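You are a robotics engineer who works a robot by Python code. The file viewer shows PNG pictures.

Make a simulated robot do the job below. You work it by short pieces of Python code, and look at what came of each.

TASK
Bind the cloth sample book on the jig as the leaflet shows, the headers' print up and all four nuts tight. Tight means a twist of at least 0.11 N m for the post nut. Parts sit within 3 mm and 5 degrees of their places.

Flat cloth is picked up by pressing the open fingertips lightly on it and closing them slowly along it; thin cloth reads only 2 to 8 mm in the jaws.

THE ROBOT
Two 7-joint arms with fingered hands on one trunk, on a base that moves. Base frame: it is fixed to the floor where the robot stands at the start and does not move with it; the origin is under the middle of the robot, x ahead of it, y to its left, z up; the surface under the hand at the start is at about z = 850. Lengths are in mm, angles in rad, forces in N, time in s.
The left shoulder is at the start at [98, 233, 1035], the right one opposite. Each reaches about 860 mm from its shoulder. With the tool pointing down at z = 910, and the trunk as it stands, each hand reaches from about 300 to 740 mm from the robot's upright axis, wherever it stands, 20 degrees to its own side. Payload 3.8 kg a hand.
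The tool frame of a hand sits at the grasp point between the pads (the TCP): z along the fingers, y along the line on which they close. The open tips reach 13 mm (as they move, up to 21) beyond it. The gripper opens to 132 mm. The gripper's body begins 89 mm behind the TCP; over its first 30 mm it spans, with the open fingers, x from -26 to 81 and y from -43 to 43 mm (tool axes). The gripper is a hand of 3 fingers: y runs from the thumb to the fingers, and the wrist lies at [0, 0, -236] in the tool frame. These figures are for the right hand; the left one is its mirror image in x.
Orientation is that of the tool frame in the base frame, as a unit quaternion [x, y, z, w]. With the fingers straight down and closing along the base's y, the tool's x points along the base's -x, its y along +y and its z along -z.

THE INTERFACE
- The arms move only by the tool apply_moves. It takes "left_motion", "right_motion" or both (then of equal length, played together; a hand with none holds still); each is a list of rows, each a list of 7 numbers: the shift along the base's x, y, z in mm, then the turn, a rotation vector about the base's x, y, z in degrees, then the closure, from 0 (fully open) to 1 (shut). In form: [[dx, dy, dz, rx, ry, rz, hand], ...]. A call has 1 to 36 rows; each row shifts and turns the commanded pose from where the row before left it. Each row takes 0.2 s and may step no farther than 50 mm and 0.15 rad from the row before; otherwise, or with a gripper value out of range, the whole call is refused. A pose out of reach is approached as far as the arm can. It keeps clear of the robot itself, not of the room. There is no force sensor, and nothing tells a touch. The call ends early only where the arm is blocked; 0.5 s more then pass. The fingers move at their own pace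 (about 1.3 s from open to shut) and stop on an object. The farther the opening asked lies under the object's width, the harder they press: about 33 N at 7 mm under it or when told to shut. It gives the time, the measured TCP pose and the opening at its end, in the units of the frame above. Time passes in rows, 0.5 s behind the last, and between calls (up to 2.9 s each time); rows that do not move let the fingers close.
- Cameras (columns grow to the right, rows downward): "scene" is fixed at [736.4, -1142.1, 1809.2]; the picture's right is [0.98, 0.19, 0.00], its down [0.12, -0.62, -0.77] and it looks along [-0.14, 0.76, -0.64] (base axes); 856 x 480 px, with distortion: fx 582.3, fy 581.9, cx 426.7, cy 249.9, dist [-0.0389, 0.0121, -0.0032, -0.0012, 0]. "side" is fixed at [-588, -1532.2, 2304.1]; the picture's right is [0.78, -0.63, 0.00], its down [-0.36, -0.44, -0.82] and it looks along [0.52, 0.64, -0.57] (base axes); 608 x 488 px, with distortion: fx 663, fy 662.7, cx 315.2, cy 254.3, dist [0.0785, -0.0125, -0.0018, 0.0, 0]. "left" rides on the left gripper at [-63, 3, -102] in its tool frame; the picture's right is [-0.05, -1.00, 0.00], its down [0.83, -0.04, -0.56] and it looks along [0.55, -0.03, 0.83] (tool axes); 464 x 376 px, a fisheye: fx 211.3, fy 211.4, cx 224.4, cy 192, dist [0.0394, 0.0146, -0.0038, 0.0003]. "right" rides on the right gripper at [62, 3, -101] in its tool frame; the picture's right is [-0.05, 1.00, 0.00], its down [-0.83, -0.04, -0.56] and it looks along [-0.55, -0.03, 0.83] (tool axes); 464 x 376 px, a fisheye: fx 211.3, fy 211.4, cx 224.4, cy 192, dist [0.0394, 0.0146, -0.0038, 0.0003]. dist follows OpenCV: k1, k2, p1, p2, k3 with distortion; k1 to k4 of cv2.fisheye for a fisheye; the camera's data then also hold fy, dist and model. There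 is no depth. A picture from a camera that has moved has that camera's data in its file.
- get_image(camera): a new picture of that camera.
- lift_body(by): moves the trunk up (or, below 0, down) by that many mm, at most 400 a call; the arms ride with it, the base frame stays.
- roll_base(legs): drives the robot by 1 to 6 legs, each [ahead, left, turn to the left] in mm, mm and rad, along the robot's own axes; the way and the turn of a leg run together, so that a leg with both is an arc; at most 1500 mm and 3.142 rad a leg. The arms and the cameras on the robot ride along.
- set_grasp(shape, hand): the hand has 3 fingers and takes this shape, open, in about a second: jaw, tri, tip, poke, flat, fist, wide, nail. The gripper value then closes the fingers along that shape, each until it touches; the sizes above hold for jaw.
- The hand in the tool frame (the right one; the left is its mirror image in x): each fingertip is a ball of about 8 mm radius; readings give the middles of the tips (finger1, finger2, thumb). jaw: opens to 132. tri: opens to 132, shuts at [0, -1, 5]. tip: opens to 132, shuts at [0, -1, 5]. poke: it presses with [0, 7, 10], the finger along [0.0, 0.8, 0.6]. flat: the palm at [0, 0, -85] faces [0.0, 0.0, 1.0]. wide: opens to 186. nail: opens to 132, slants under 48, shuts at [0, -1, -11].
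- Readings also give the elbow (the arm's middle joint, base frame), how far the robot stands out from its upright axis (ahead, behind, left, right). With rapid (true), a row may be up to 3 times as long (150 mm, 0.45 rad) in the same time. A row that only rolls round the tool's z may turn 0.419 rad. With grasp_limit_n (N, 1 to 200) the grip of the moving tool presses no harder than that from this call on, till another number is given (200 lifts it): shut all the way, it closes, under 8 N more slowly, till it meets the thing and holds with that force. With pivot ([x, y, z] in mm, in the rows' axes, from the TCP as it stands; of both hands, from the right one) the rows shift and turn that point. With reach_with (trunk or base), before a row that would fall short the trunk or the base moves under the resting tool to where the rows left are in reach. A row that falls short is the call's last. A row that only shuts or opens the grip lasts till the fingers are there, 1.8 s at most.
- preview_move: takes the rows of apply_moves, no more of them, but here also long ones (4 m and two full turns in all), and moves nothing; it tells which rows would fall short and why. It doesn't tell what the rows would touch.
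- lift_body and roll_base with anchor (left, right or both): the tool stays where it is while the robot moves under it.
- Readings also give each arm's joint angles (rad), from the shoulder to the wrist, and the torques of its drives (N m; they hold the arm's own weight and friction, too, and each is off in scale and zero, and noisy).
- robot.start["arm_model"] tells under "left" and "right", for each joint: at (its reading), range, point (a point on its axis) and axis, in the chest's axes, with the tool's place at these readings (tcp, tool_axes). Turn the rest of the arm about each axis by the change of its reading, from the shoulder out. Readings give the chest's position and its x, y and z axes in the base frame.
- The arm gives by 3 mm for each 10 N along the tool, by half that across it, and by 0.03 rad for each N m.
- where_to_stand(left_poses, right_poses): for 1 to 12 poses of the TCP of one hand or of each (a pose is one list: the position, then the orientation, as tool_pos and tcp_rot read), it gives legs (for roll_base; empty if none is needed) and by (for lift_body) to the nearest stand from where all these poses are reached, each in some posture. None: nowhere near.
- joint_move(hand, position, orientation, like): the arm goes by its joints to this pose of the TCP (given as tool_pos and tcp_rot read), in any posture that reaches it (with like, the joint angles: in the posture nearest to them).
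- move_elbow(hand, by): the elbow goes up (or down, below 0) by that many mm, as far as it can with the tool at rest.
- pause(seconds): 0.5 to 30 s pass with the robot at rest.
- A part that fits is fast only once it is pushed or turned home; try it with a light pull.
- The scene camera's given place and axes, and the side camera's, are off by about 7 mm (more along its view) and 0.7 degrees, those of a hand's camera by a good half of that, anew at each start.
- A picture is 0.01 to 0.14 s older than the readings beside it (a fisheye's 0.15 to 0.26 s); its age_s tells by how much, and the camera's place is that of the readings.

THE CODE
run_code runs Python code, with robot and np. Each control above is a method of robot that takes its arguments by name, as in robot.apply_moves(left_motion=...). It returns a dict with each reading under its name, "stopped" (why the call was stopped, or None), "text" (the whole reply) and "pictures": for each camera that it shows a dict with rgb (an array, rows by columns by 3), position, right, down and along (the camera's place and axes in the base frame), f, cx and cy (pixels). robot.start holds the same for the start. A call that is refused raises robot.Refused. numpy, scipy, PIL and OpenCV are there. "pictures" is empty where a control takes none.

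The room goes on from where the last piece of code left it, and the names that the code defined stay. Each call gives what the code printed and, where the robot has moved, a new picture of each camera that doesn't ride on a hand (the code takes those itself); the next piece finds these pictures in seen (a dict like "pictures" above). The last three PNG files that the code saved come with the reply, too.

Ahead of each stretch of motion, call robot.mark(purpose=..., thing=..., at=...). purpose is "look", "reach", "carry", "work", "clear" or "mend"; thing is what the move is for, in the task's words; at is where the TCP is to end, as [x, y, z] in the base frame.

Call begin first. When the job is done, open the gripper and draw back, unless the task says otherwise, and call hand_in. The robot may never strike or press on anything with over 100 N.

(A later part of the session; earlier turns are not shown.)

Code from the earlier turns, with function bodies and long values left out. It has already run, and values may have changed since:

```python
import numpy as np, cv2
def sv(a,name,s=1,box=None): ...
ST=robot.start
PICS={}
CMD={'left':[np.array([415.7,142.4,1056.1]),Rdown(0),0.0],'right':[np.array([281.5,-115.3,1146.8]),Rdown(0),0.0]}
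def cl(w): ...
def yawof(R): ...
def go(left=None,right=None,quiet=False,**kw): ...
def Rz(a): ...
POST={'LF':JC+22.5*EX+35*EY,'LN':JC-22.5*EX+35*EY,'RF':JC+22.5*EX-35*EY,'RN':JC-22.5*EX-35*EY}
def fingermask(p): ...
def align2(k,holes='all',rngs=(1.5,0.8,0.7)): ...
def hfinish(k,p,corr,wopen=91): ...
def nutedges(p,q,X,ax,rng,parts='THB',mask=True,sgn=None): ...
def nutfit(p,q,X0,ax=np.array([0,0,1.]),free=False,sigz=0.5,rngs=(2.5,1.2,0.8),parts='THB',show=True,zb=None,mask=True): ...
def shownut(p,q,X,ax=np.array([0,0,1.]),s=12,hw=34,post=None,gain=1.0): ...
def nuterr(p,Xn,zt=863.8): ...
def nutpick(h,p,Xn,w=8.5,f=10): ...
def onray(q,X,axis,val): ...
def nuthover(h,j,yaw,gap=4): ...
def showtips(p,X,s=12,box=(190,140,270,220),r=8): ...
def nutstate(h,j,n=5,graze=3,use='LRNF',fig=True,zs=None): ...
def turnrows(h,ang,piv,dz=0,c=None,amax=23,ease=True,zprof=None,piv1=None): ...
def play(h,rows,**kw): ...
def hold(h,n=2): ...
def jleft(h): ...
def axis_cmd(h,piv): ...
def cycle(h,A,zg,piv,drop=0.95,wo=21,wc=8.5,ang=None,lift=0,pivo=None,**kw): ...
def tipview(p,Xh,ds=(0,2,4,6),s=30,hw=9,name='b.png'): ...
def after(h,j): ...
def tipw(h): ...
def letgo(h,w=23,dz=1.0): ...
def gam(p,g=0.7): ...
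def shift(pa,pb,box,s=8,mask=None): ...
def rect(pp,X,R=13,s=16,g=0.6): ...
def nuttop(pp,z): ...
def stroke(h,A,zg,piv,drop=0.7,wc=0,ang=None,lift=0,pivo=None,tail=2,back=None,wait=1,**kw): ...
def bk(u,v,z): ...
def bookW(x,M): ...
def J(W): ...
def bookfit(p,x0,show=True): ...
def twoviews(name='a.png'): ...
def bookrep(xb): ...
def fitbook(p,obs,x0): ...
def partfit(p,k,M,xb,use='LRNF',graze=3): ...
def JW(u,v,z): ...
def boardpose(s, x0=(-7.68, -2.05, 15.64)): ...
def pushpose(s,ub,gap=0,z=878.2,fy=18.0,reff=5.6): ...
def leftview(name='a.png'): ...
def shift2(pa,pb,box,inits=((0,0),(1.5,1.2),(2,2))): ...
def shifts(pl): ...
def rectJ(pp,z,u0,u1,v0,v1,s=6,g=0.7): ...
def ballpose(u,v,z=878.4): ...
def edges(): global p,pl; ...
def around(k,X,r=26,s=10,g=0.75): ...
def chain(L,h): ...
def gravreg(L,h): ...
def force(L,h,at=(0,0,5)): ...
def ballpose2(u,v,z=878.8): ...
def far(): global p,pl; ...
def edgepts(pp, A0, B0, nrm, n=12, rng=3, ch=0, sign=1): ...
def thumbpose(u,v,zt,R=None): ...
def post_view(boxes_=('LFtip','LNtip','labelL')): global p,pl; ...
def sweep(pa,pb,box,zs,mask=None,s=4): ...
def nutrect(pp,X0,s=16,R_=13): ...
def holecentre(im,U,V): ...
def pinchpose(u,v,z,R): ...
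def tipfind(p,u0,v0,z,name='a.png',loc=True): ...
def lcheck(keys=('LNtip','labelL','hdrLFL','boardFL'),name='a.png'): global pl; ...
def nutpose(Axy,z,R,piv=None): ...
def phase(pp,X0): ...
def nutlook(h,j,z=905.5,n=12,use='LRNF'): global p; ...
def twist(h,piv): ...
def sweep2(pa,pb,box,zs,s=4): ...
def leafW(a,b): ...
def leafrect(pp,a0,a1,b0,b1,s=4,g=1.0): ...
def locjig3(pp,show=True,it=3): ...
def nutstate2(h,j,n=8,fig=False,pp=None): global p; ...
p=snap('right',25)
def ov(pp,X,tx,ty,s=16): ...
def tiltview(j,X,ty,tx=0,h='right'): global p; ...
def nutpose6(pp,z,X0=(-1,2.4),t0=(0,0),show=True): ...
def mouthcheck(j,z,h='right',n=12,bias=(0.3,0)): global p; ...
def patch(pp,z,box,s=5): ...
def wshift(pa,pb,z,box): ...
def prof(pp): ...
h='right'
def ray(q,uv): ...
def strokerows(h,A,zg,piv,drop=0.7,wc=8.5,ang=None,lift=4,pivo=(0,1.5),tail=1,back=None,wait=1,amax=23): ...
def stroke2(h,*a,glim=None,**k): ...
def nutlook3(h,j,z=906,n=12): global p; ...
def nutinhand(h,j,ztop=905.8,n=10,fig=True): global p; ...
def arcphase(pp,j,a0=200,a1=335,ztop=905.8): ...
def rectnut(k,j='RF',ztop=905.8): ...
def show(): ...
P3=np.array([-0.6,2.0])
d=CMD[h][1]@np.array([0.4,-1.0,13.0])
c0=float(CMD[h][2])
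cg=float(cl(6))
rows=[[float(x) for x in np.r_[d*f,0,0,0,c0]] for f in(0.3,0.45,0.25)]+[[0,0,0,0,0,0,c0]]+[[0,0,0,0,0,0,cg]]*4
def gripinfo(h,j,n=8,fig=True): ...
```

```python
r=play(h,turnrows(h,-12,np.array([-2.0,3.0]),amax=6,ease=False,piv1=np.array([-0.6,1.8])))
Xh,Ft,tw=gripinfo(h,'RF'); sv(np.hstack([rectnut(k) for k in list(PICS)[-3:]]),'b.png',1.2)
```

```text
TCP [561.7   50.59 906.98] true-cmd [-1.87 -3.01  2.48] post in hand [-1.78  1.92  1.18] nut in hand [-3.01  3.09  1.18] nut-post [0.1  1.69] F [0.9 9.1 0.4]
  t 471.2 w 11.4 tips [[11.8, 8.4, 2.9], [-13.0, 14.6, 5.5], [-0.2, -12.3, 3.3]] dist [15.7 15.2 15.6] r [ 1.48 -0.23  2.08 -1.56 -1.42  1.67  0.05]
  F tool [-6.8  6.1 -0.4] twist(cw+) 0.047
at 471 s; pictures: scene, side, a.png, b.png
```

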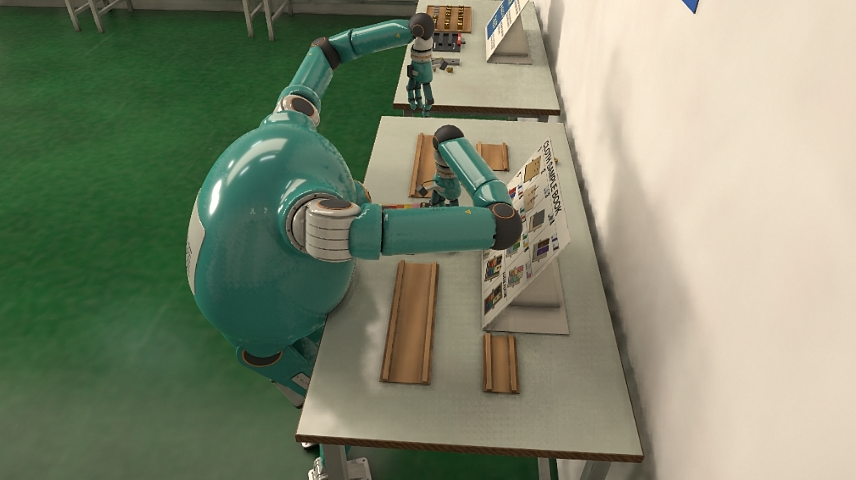

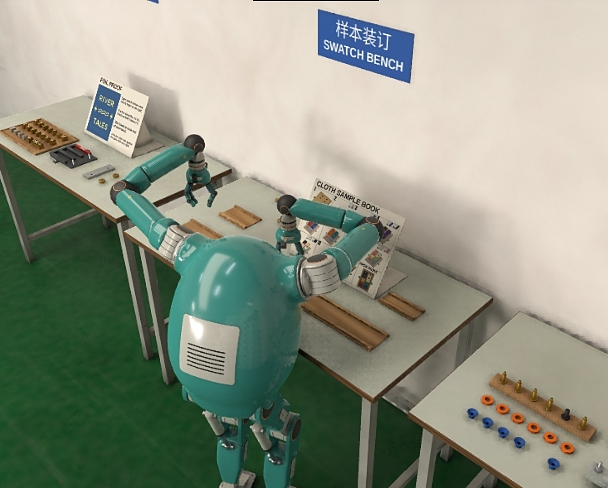

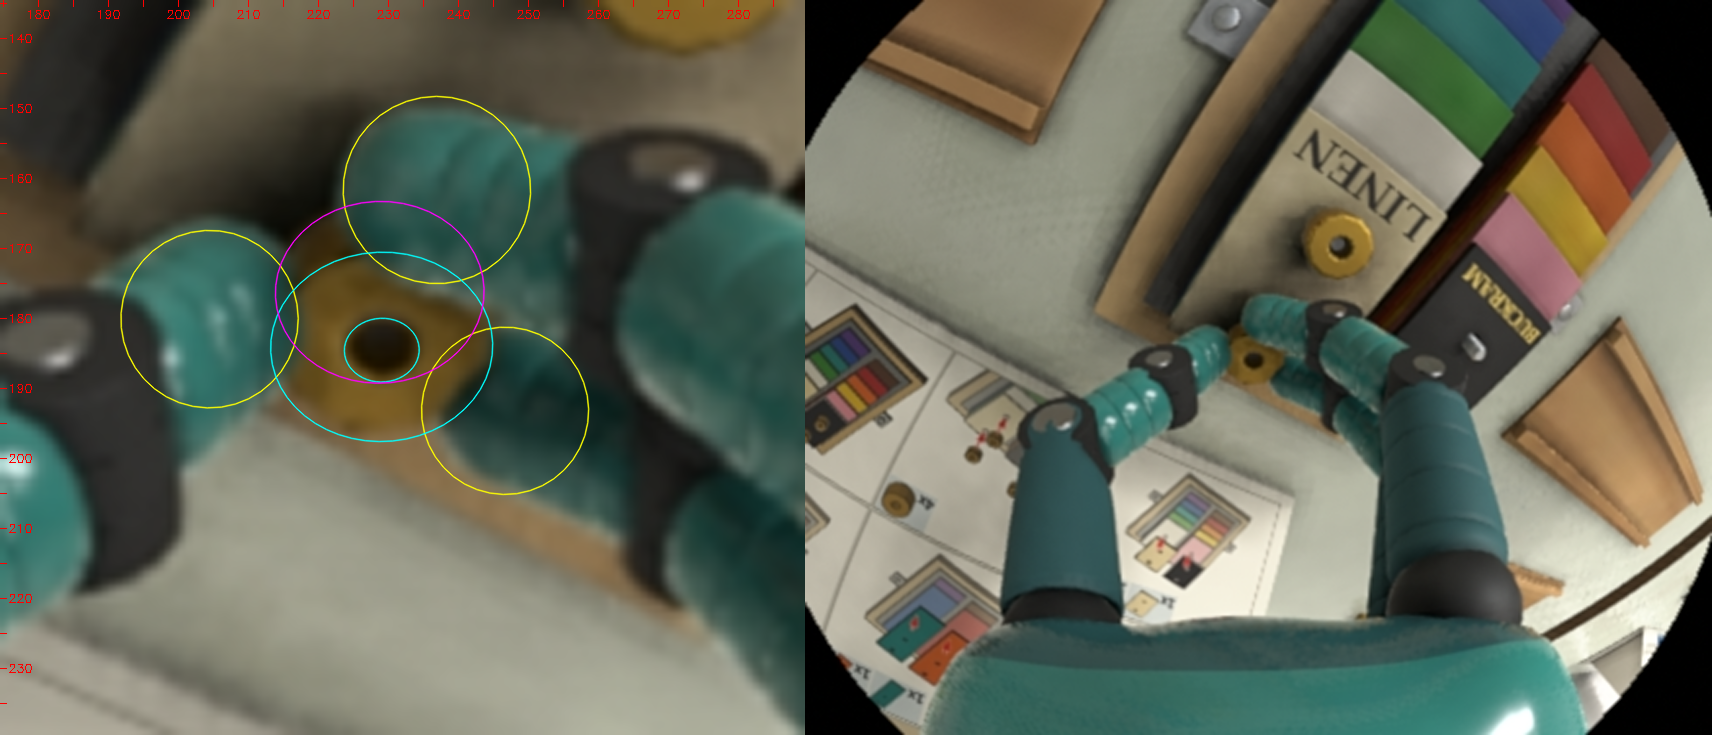

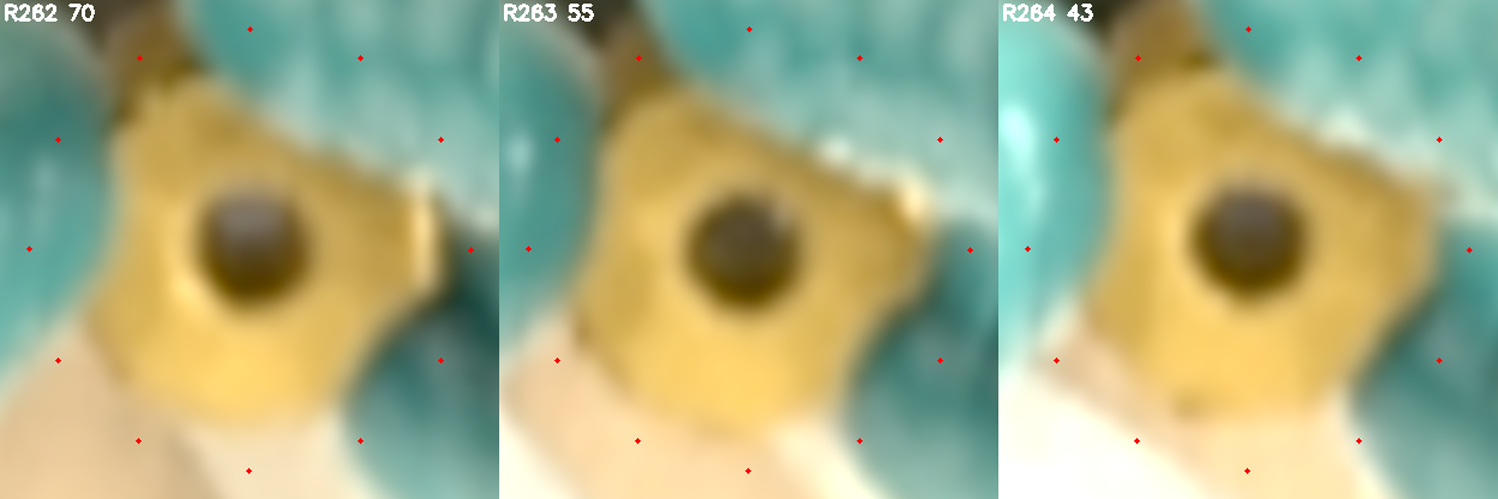

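```python
r=play(h,turnrows(h,-14,np.array([-0.6,1.8]),amax=7,ease=False))
Xh,Ft,tw=gripinfo(h,'RF'); sv(np.hstack([rectnut(k) for k in list(PICS)[-3:]]),'b.png',1.2)
```

```text
TCP [561.33  50.79 906.76] true-cmd [-1.79 -2.69  2.26] post in hand [-1.56  1.89  0.97] nut in hand [-2.51  2.87  0.97] nut-post [0.31 1.32] F [1.1 6.4 0.5]
  t 471.9 w 11.1 tips [[12.3, 6.4, 3.7], [-13.0, 14.6, 5.5], [-0.2, -12.3, 3.3]] dist [15.2 15.7 15.3] r [ 1.56 -0.65  1.46 -1.36 -1.08  1.1   0.14]
  F tool [-4.1  5.1 -0.5] twist(cw+) 0.141
at 472 s; pictures: scene, side, a.png, b.png
```

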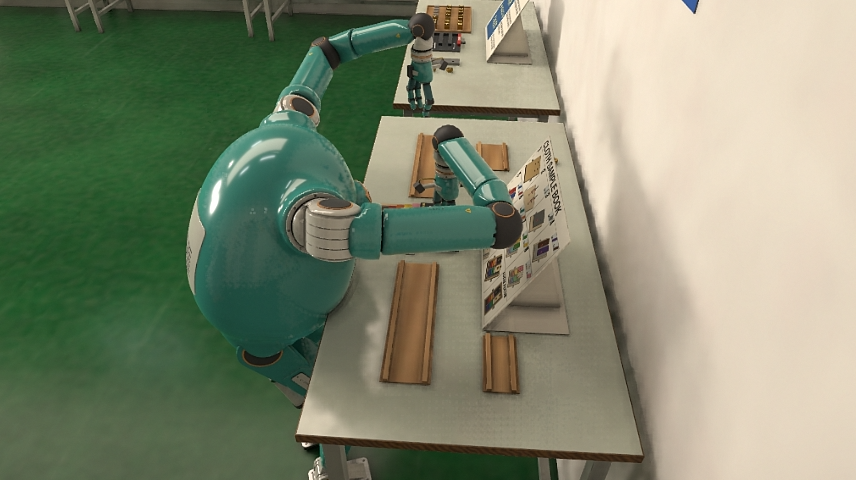

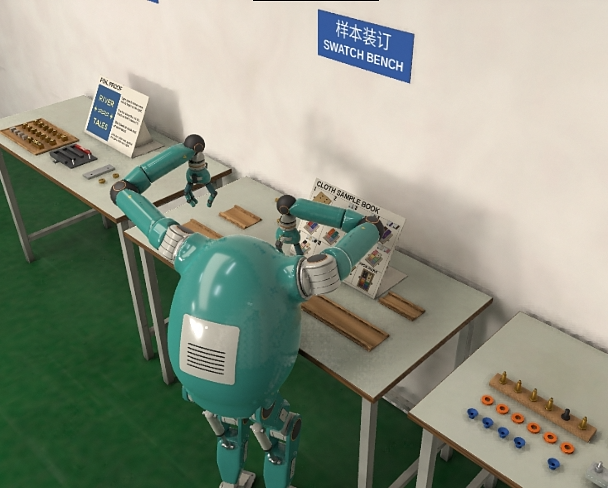

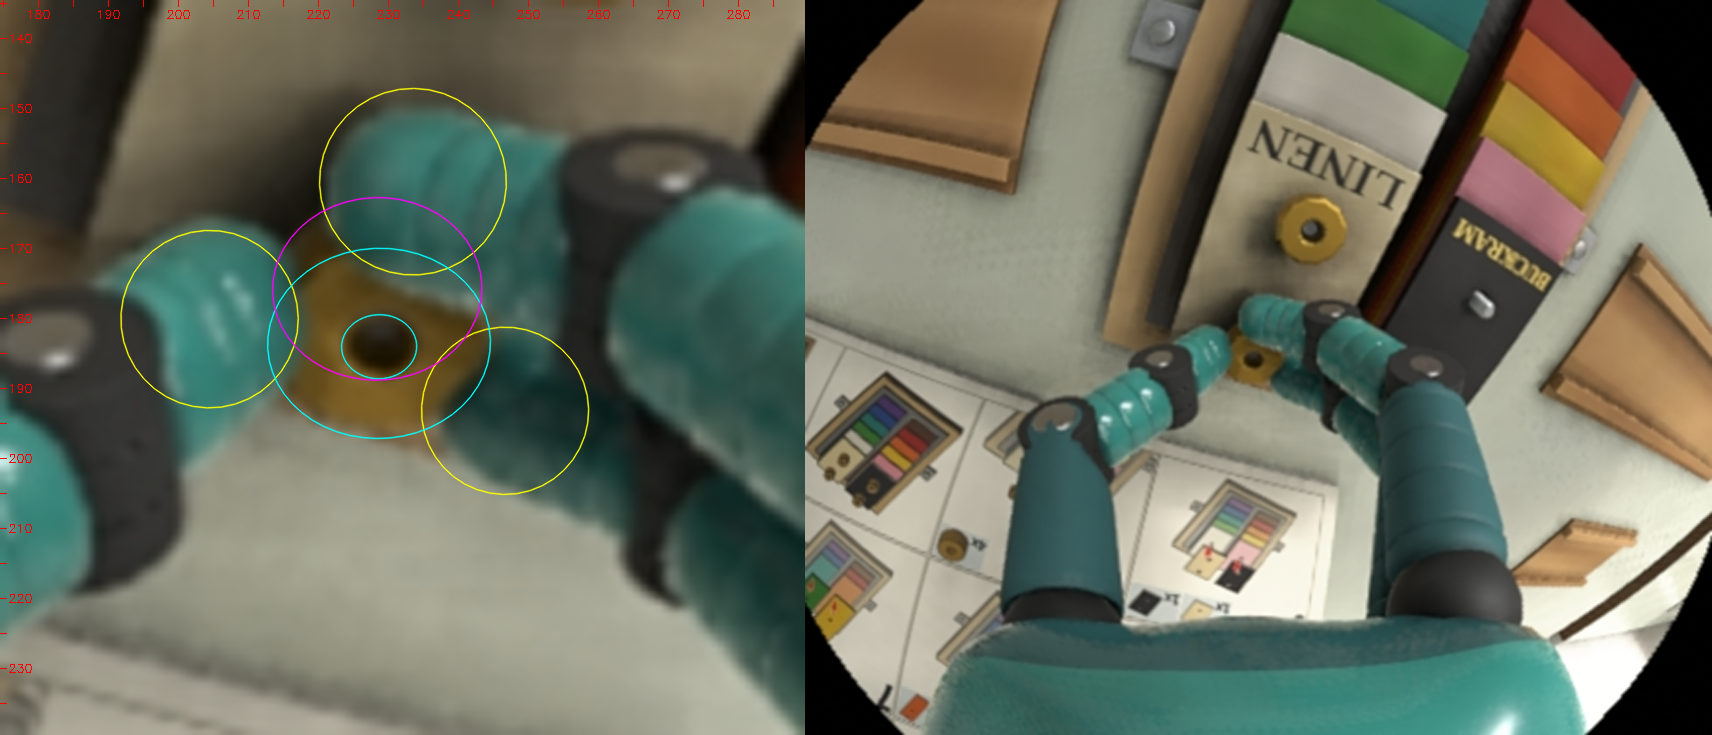

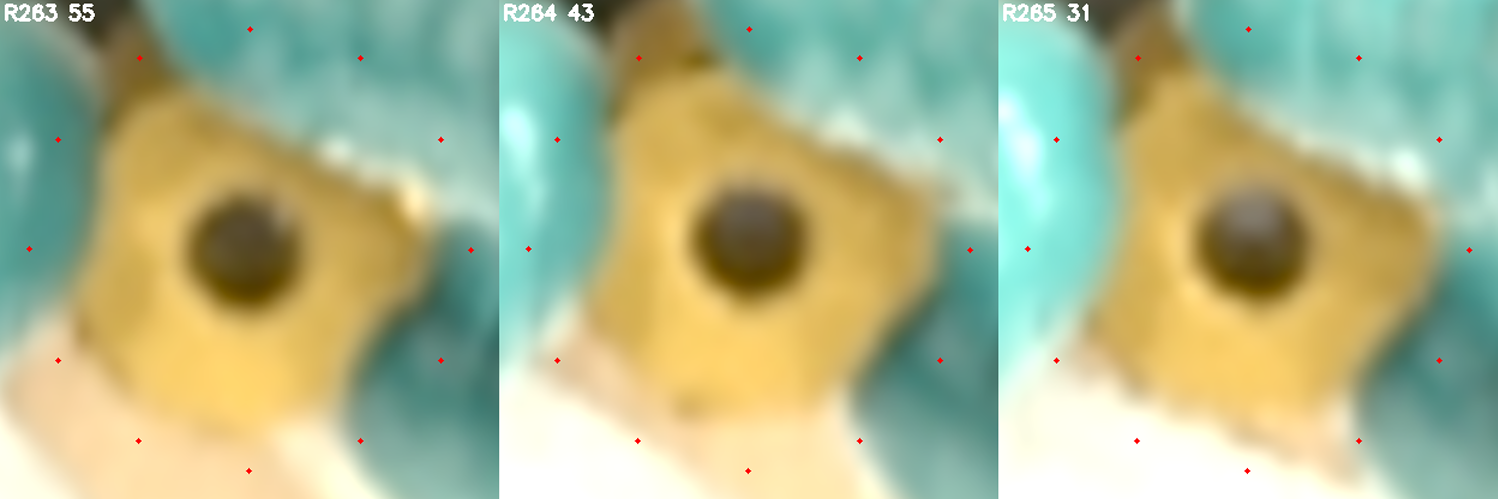

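```python
robot.mark(purpose='clear',thing='nut 2',at=[561,54,921])
d=CMD[h][1]@np.array([1.8,-1.6,0]); co=float(cl(24)); cg=float(CMD[h][2])
r=play(h,[[float(d[0]),float(d[1]),0,0,0,0,cg],[0,0,0,0,0,0,co]]+[[0,0,0,0,0,0,co]]*2)
show()
nutlook3(h,'RF',z=905.8)
if tipw(h)>19 and np.linalg.norm(force(ST,h)[0][:2])<2.5:
    robot.mark(purpose='reach',thing='nut 1',at=[517,48,907])
    P0,R0,c0=CMD[h]; R1=Rz(100-yawof(R0))@R0
    T=np.r_[POST['RN'][:2]+np.array([0.9,0.3])-(R1@np.r_[P3,0])[:2],918.5]
    go(right=[dict(d=[0,0,14],n=2,ease=False),dict(P=T,R=R1,astep=8.5)])
    Xh=nutinhand(h,'RN',n=10,ztop=905.7)
```

```text
473.5 [560.6, 51.4, 907.1] [[11.5, 19.8, 4.6], [-11.9, 19.9, 4.3], [0.1, -20.3, 4.4]] 25.0 [ 0.07 -0.07  0.09  0.08  0.01  0.   -0.  ]
  F tool [-0.   0.  -0.3] twist(cw+) -0.000
true TCP [560.83  51.23 907.2 ] true-cmd [-1.47  0.02  2.7 ] post in hand [-1.71  1.33] F [-0.  -0.   0.3] tau7 res -0.0 tipw 24.2
R266 hole [ 1.11 -0.64] B/R 0.67 tip edge -0.11 depth 3.58 | n 61 phase 4.4 amp 0.31 yaw 28.3 world phase 2.7
right t 476.2 pos [518.8  47.7 922.2] err [-1.17 -0.39  3.7 ] rot err [ 0.56  0.13 -0.18] yaw 99.8 w 25.0 tips [[11.5, 19.8, 4.6], [-11.9, 19.9, 4.3], [0.1, -20.3, 4.4]] q [1.772, 0.572, -1.131, 2.009, 1.55, -1.707, -0.988] tau [14.63, 2.69, 5.86, 0.27, 0.02, -0.06, 0.04] stop None
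  TCP [520.11  48.29 921.7 ] true-cmd [0.14 0.2  3.2 ] post in hand [-0.03  3.11 16.  ] nut in hand [-0.61  3.18 16.  ] nut-post [-0.16  0.57] F [-0.1 -0.1 -0. ]
at 476 s; pictures: scene, side, b.png, a.png
```

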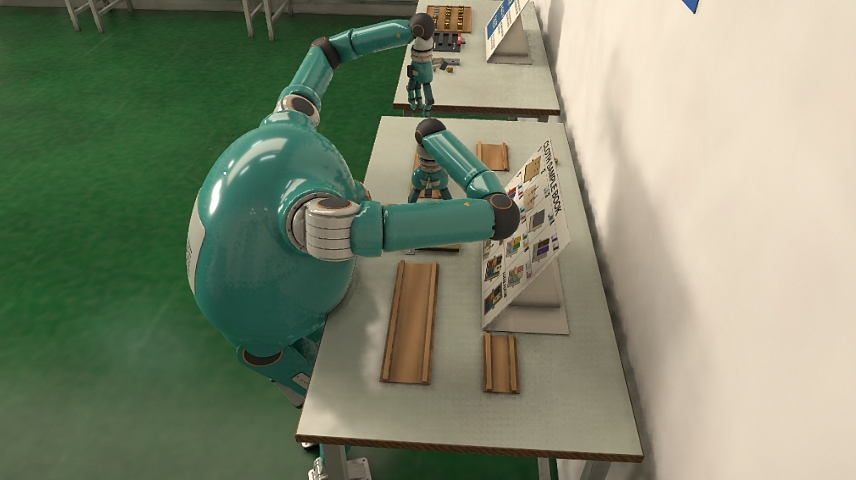

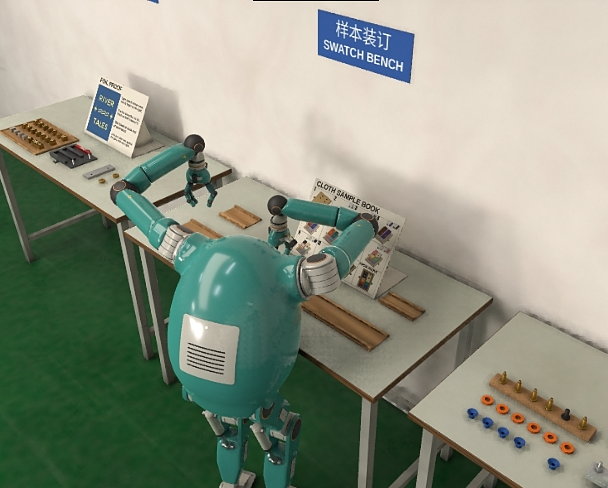

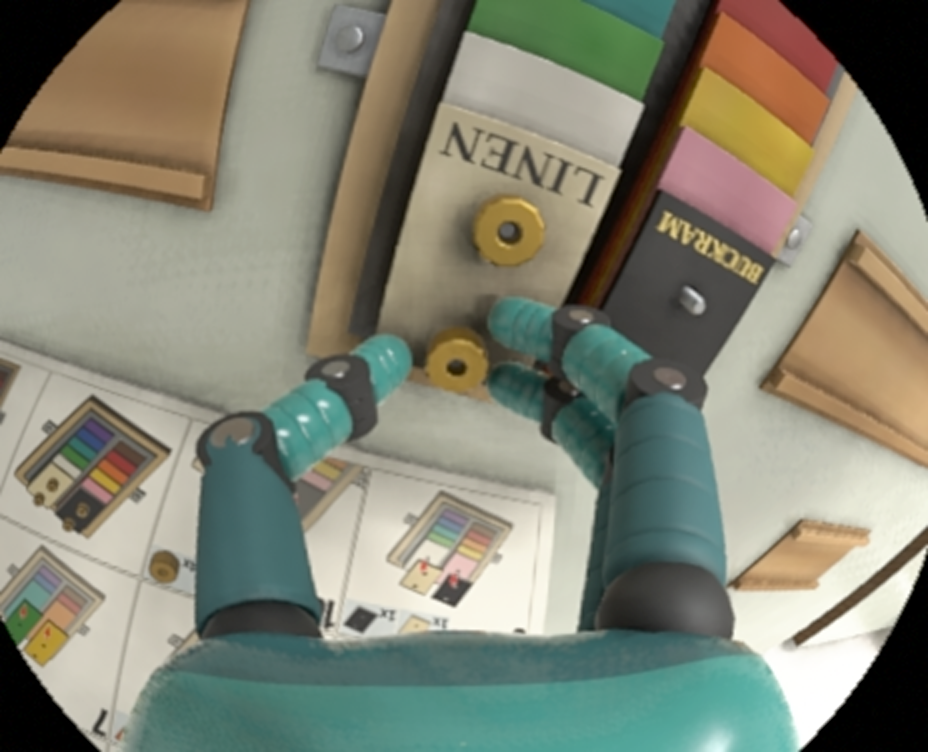

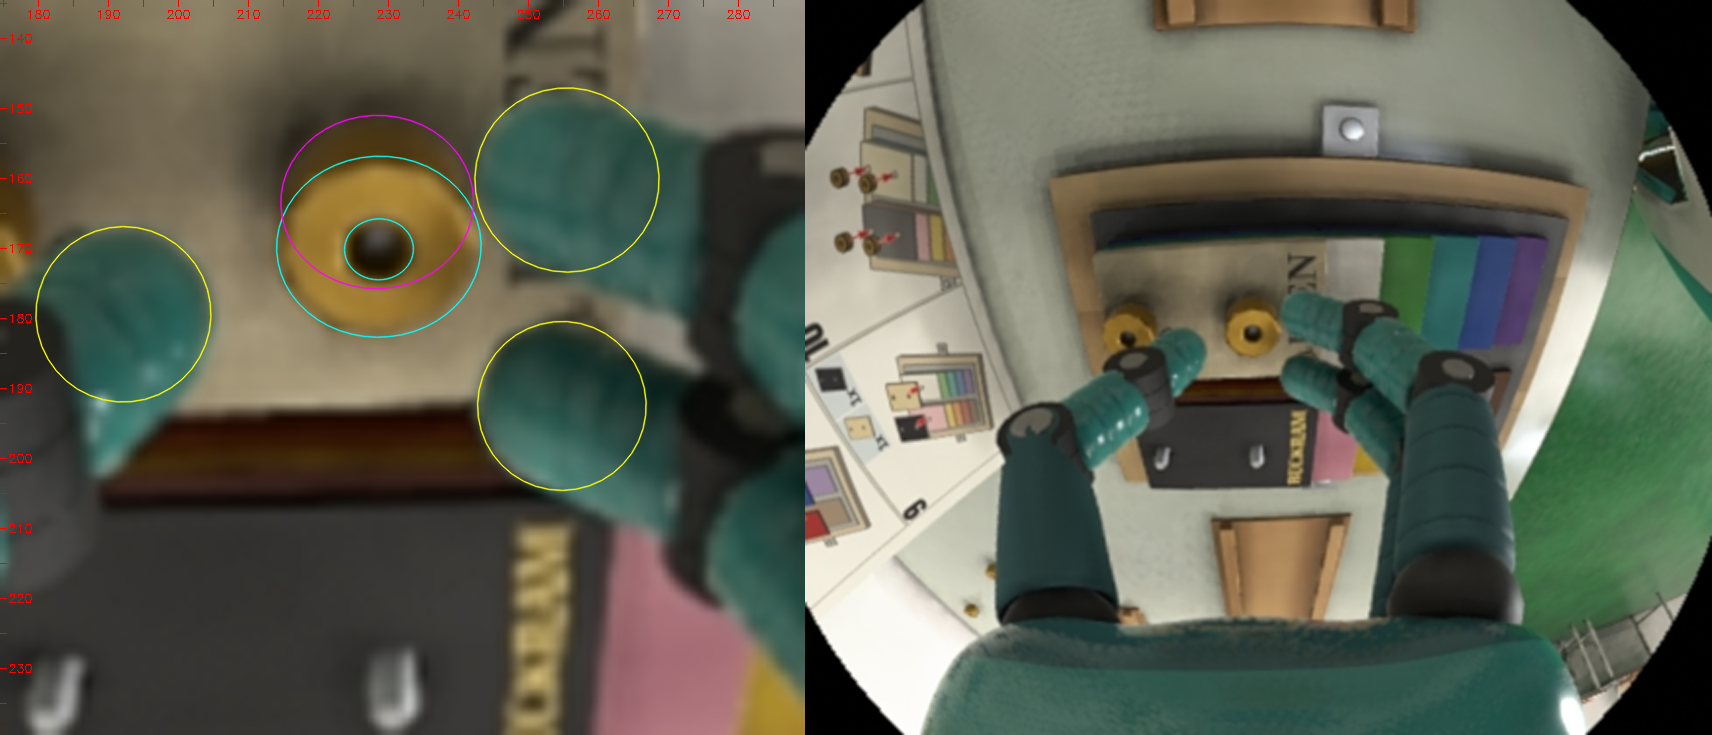

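```python
d=CMD[h][1]@np.array([-0.9,1.9,14.6]); c0=float(CMD[h][2]); cg=float(cl(6))
rows=[[float(x) for x in np.r_[d*f,0,0,0,c0]] for f in(0.3,0.45,0.25)]
r=play(h,rows); Xh=nutinhand(h,'RN',n=10,ztop=905.7,fig=False); k0=p['name']
robot.mark(purpose='work',thing='nut 1: twist it tight',at=[517,48,907])
r=play(h,[[0,0,0,0,0,0,cg]]*4,grasp_limit_n=15)
Xh,Ft,tw=gripinfo(h,'RN')
if np.linalg.norm(Ft[:2])<5:
    r=play(h,turnrows(h,-22,np.array([-0.5,2.2]),amax=8,ease=False))
    Xh,Ft,tw=gripinfo(h,'RN')
sv(np.hstack([rectnut(k,'RN') for k in list(PICS)[-3:]]),'b.png',1.2)
```

```text
TCP [517.24  48.79 909.36] true-cmd [-0.71  0.14  5.46] post in hand [0.73 0.36 3.65] nut in hand [0.19 0.39 3.65] nut-post [-0.12  0.53] F [0.  0.2 0.2]
  TCP [517.42  49.05 907.08] true-cmd [-0.52  0.4   3.18] post in hand [0.95 0.59 1.27] nut in hand [0.51 1.07 1.27] nut-post [-0.54  0.35] F [-2.1 -0.7  0.6]
  t 478.9 w 12.3 tips [[12.0, 11.0, 4.5], [-11.8, 9.4, 4.2], [0.1, -14.8, 4.1]] dist [15.2 14.9 15.9] r [ 0.13 -0.8   0.1   0.72  0.48  0.23  0.04]
  F tool [ 0.3  2.2 -0.6] twist(cw+) 0.039
  TCP [517.03  47.05 906.81] true-cmd [-0.7  -0.76  2.91] post in hand [-0.95  0.22  1.02] nut in hand [-0.94  0.95  1.02] nut-post [-0.72  0.13] F [-2.7  1.2 -0.5]
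  t 479.9 w 11.3 tips [[11.2, 9.1, 2.3], [-11.2, 12.2, 5.4], [0.1, -14.8, 4.1]] dist [14.6 15.2 15.8] r [-0.49 -0.55  0.21  0.68  0.26  0.65  0.07]
  F tool [-0.6  2.9  0.5] twist(cw+) 0.072
at 480 s; pictures: scene, side, a.png, b.png
```

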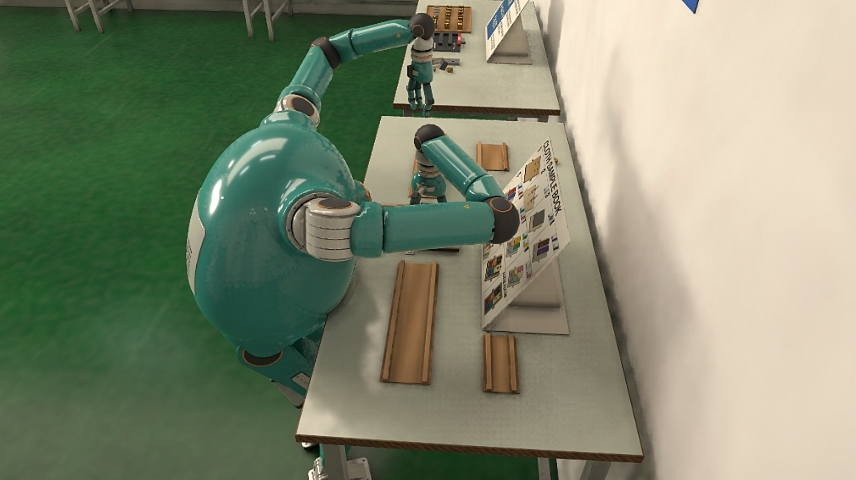

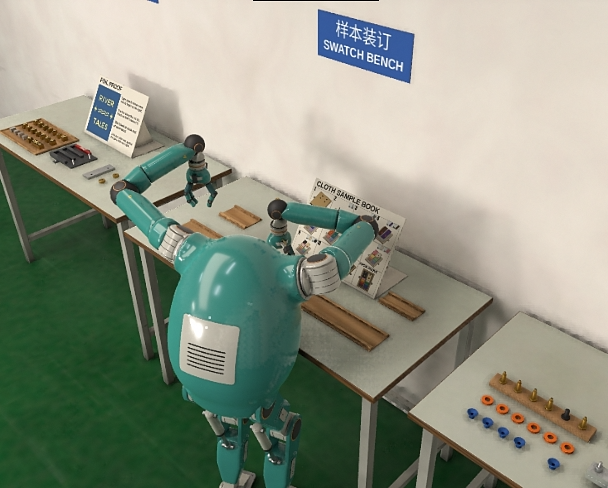

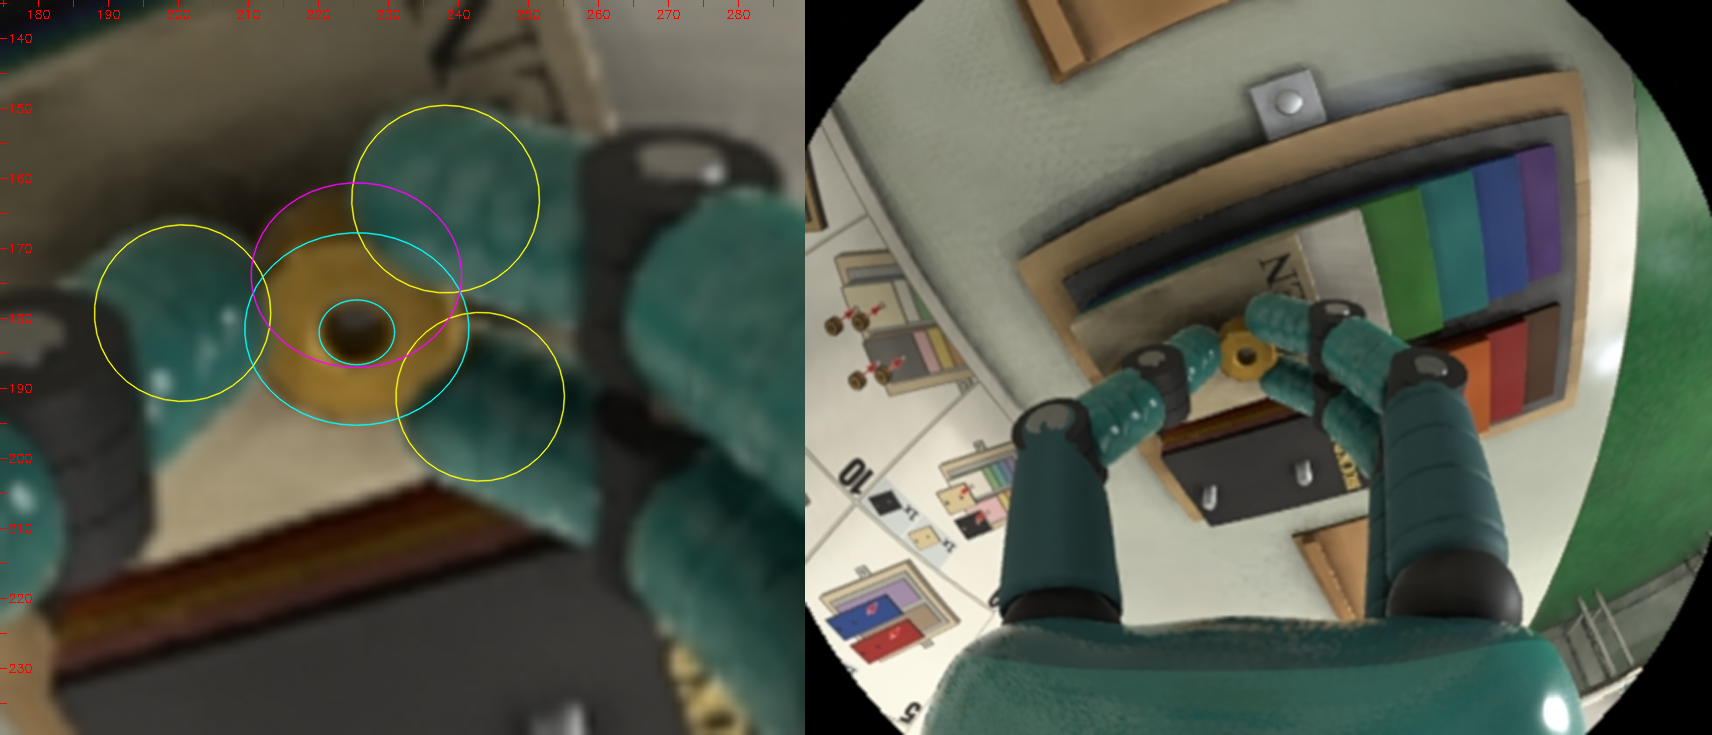

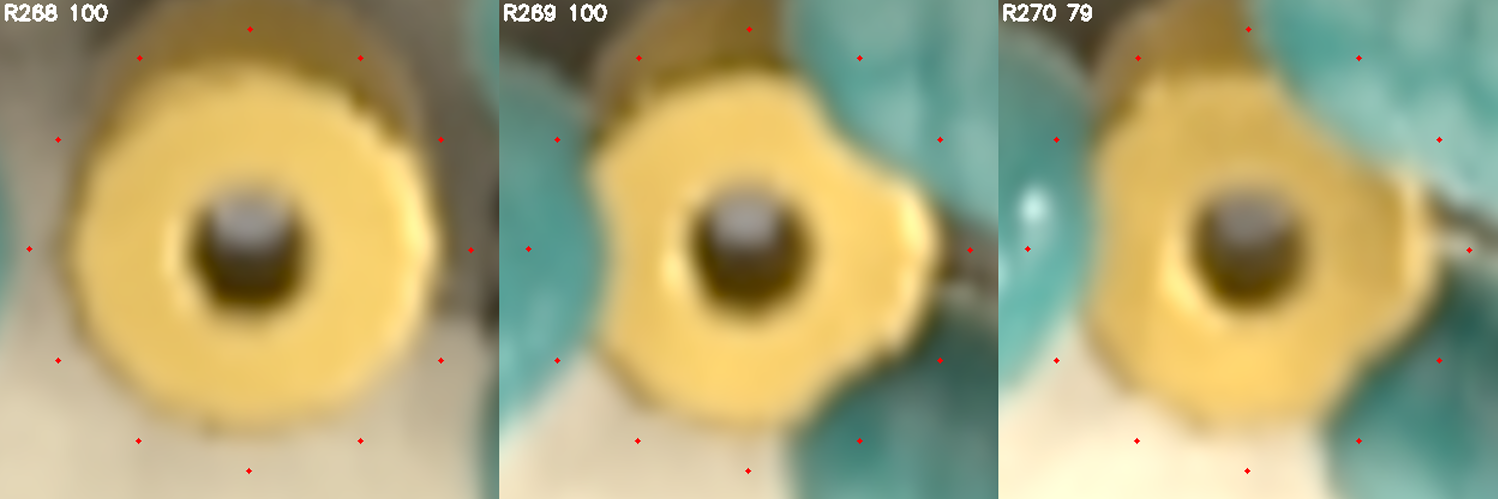

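```python
def tighten(h,j,piv,steps=3,ang=14,goal=0.135,need=2,fmax=8.5):
    got=0; out=[]
    for i in range(steps):
        r=play(h,turnrows(h,-ang,np.array(piv),amax=7.01,ease=False))
        Xh,Ft,tw=gripinfo(h,j); out.append(round(tw,3)); t=np.array(ST[h+'_fingertips'])
        got+=tw>=goal
        if got>=need or np.linalg.norm(Ft[:2])>fmax or min(t[0,1],t[1,1])<Xh[1]+1.5: break
    print(out); sv(np.hstack([rectnut(k,j) for k in list(PICS)[-3:]]),'b.png',1.2); return out
tighten(h,'RN',(-0.5,2.2),steps=3)
```

```text
TCP [516.93  46.63 906.4 ] true-cmd [-0.52 -0.71  2.5 ] post in hand [-1.3   0.5   0.61] nut in hand [-1.95  0.84  0.61] nut-post [-0.05  0.73] F [-0.7  2.2  0.7]
  t 480.7 w 11.4 tips [[12.0, 8.3, 2.5], [-11.2, 12.2, 5.4], [0.1, -14.8, 4.1]] dist [15.8 14.6 15.8] r [ 0.09 -0.94  0.79 -0.13 -0.26  0.5   0.1 ]
  F tool [-1.7  1.6 -0.7] twist(cw+) 0.102
  TCP [517.52  46.79 906.1 ] true-cmd [ 0.47 -0.17  2.2 ] post in hand [-0.66  1.17  0.31] nut in hand [-1.74  0.97  0.31] nut-post [0.82 0.74] F [-4.1  1.5  0.7]
  t 481.4 w 11.3 tips [[12.0, 8.3, 2.5], [-11.2, 12.2, 5.4], [0.1, -14.8, 4.1]] dist [15.6 14.7 15.9] r [-0.17 -1.08  0.72  0.33  0.48  0.94  0.19]
  F tool [ 1.5  4.1 -0.7] twist(cw+) 0.199
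  TCP [515.32  45.95 906.56] true-cmd [-1.26 -0.73  2.66] post in hand [-2.58  0.69  0.77] nut in hand [-2.92  1.49  0.77] nut-post [-0.21  0.85] F [0.5 3.  0.5]
  t 482.2 w 11.1 tips [[12.2, 6.0, 3.6], [-12.6, 13.5, 4.0], [-0.2, -13.9, 4.1]] dist [15.8 15.4 15.6] r [ 0.56 -0.4   0.79 -0.68 -0.57  0.44  0.11]
  F tool [-2.2  2.1 -0.5] twist(cw+) 0.113
[np.float64(0.102), np.float64(0.199), np.float64(0.113)]
at 482 s; pictures: scene, side, a.png, b.png
```

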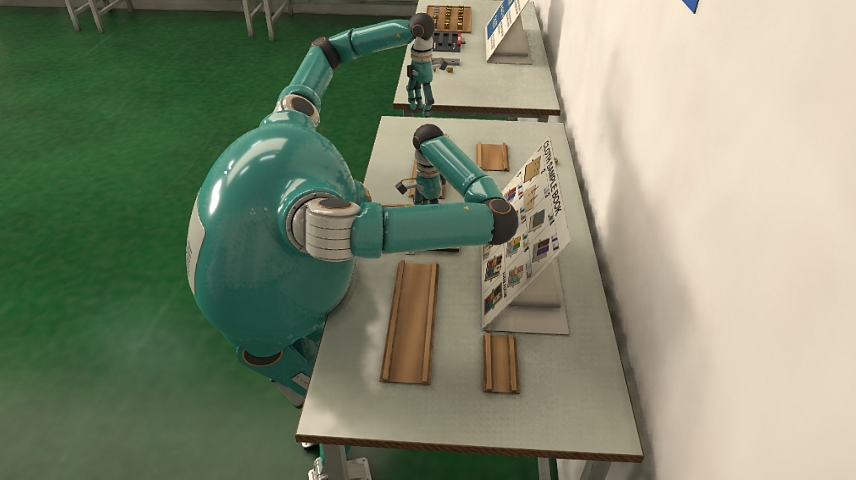

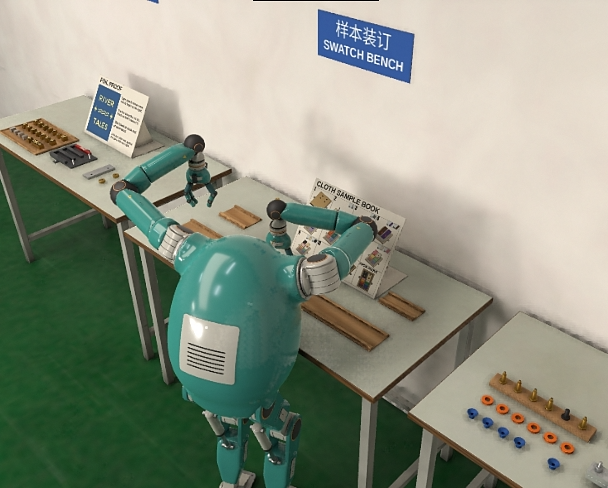

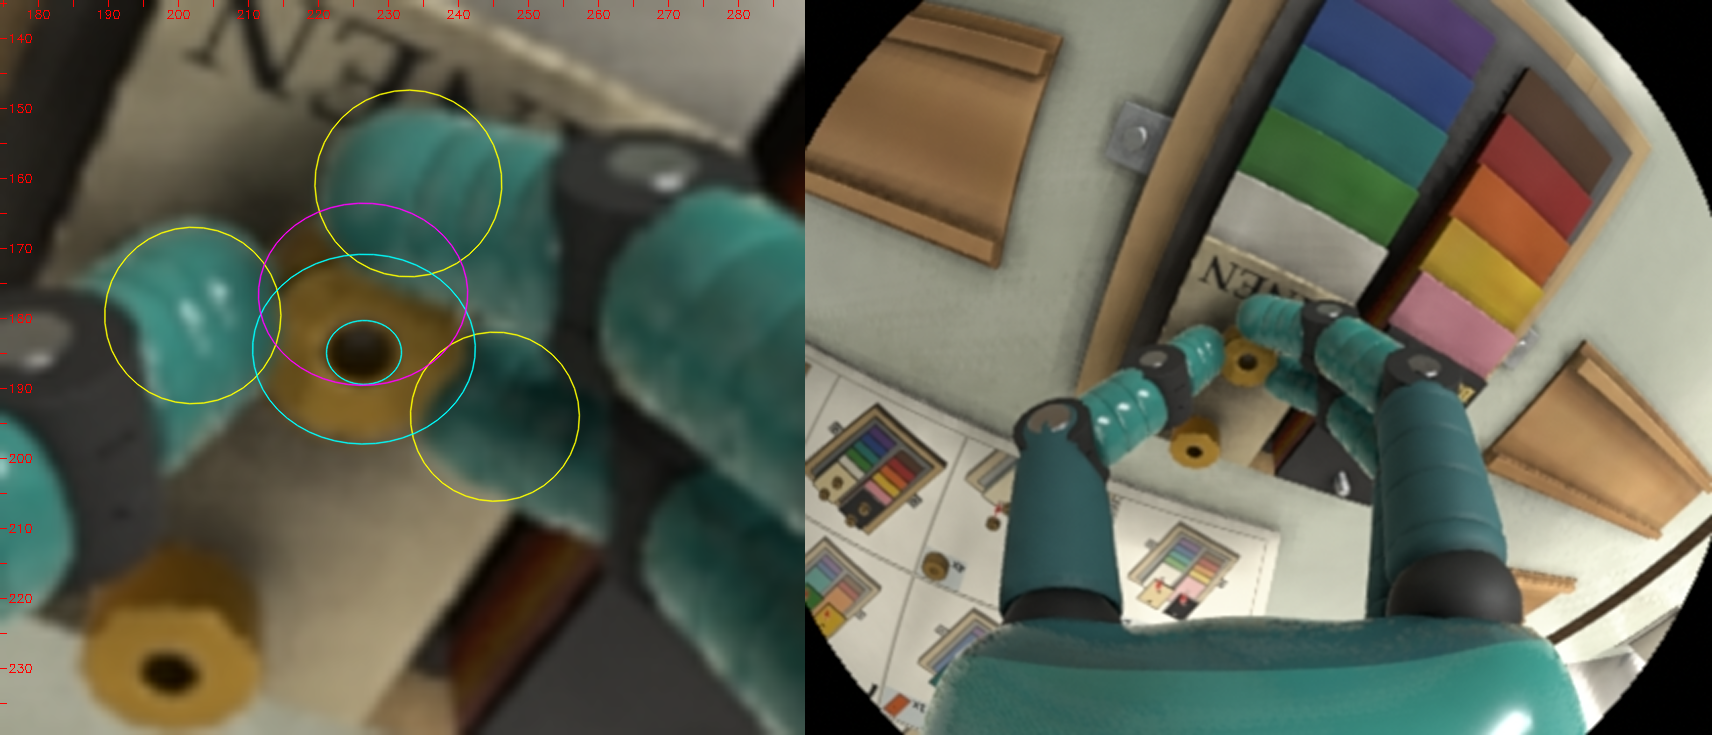

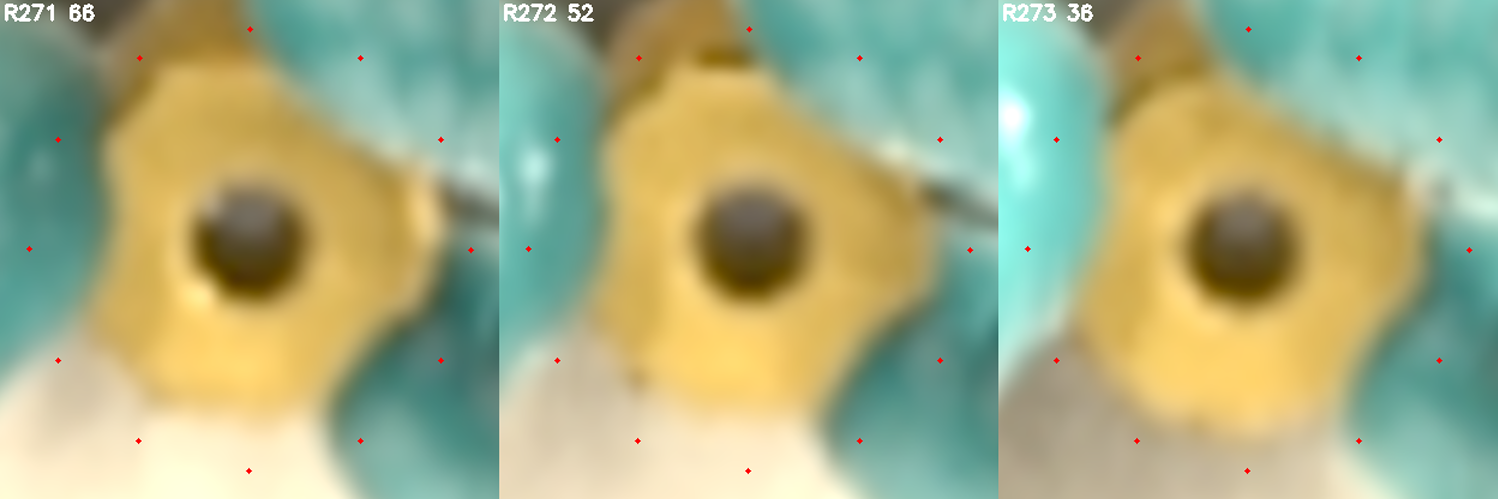

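```python
robot.mark(purpose='clear',thing='nut 1',at=[517,48,921])
d=CMD[h][1]@np.array([0.8,-0.6,0]); co=float(cl(24))
r=play(h,[[float(d[0]),float(d[1]),0,0,0,0,co]]+[[0,0,0,0,0,0,co]]*2)
show(); nutlook3(h,'RN',z=905.7)
if tipw(h)>19 and np.linalg.norm(force(ST,h)[0][:2])<2.5:
    robot.mark(purpose='reach',thing='nut 2',at=[561,54,907])
    P0,R0,c0=CMD[h]; R1=Rz(100-yawof(R0))@R0; P3=np.array([0.2,0.6])
    T=np.r_[np.array([561.2,54.2])+np.array([1.7,0.3])-(R1@np.r_[P3,0])[:2],918.0]
    go(right=[dict(d=[0,0,14],n=2,ease=False),dict(P=T,R=R1,astep=8.5)])
    Xh=nutinhand(h,'RF',n=10,ztop=905.7)
```

```text
483.2 [514.2, 45.1, 906.2] [[11.9, 17.5, 5.4], [-11.7, 19.8, 5.2], [0.4, -21.4, 4.1]] 24.1 [ 0.59  0.04  0.05 -0.05 -0.   -0.01 -0.02]
  F tool [-0.  -0.  -0.4] twist(cw+) -0.020
true TCP [515.07  46.12 906.98] true-cmd [-1.22  0.39  3.08] post in hand [-2.69  0.42] F [ 0.  -0.   0.4] tau7 res -0.02 tipw 24.0
R274 hole [ 0.58 -0.64] B/R 0.48 tip edge -0.23 depth 3.35 | n 68 phase 22.8 amp 0.10 yaw 35.9 world phase 28.6
right t 485.9 pos [561.6  54.2 921. ] err [-1.86 -0.6   3.  ] rot err [0.53 0.45 0.14] yaw 100.1 w 24.6 tips [[11.9, 20.0, 5.4], [-11.7, 19.8, 5.2], [0.4, -21.4, 4.1]] q [1.752, 0.632, -1.122, 1.916, 1.543, -1.7, -1.147] tau [14.99, 2.57, 5.77, 0.01, 0.1, -0.15, 0.08] stop None
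  TCP [562.32  53.97 920.86] true-cmd [-1.14 -0.83  2.86] post in hand [ 0.79  0.64 15.16] nut in hand [-0.11  1.48 15.16] nut-post [-0.98  0.74] F [-0.1 -0.6 -0.7]
at 486 s; pictures: scene, side, b.png, a.png
```

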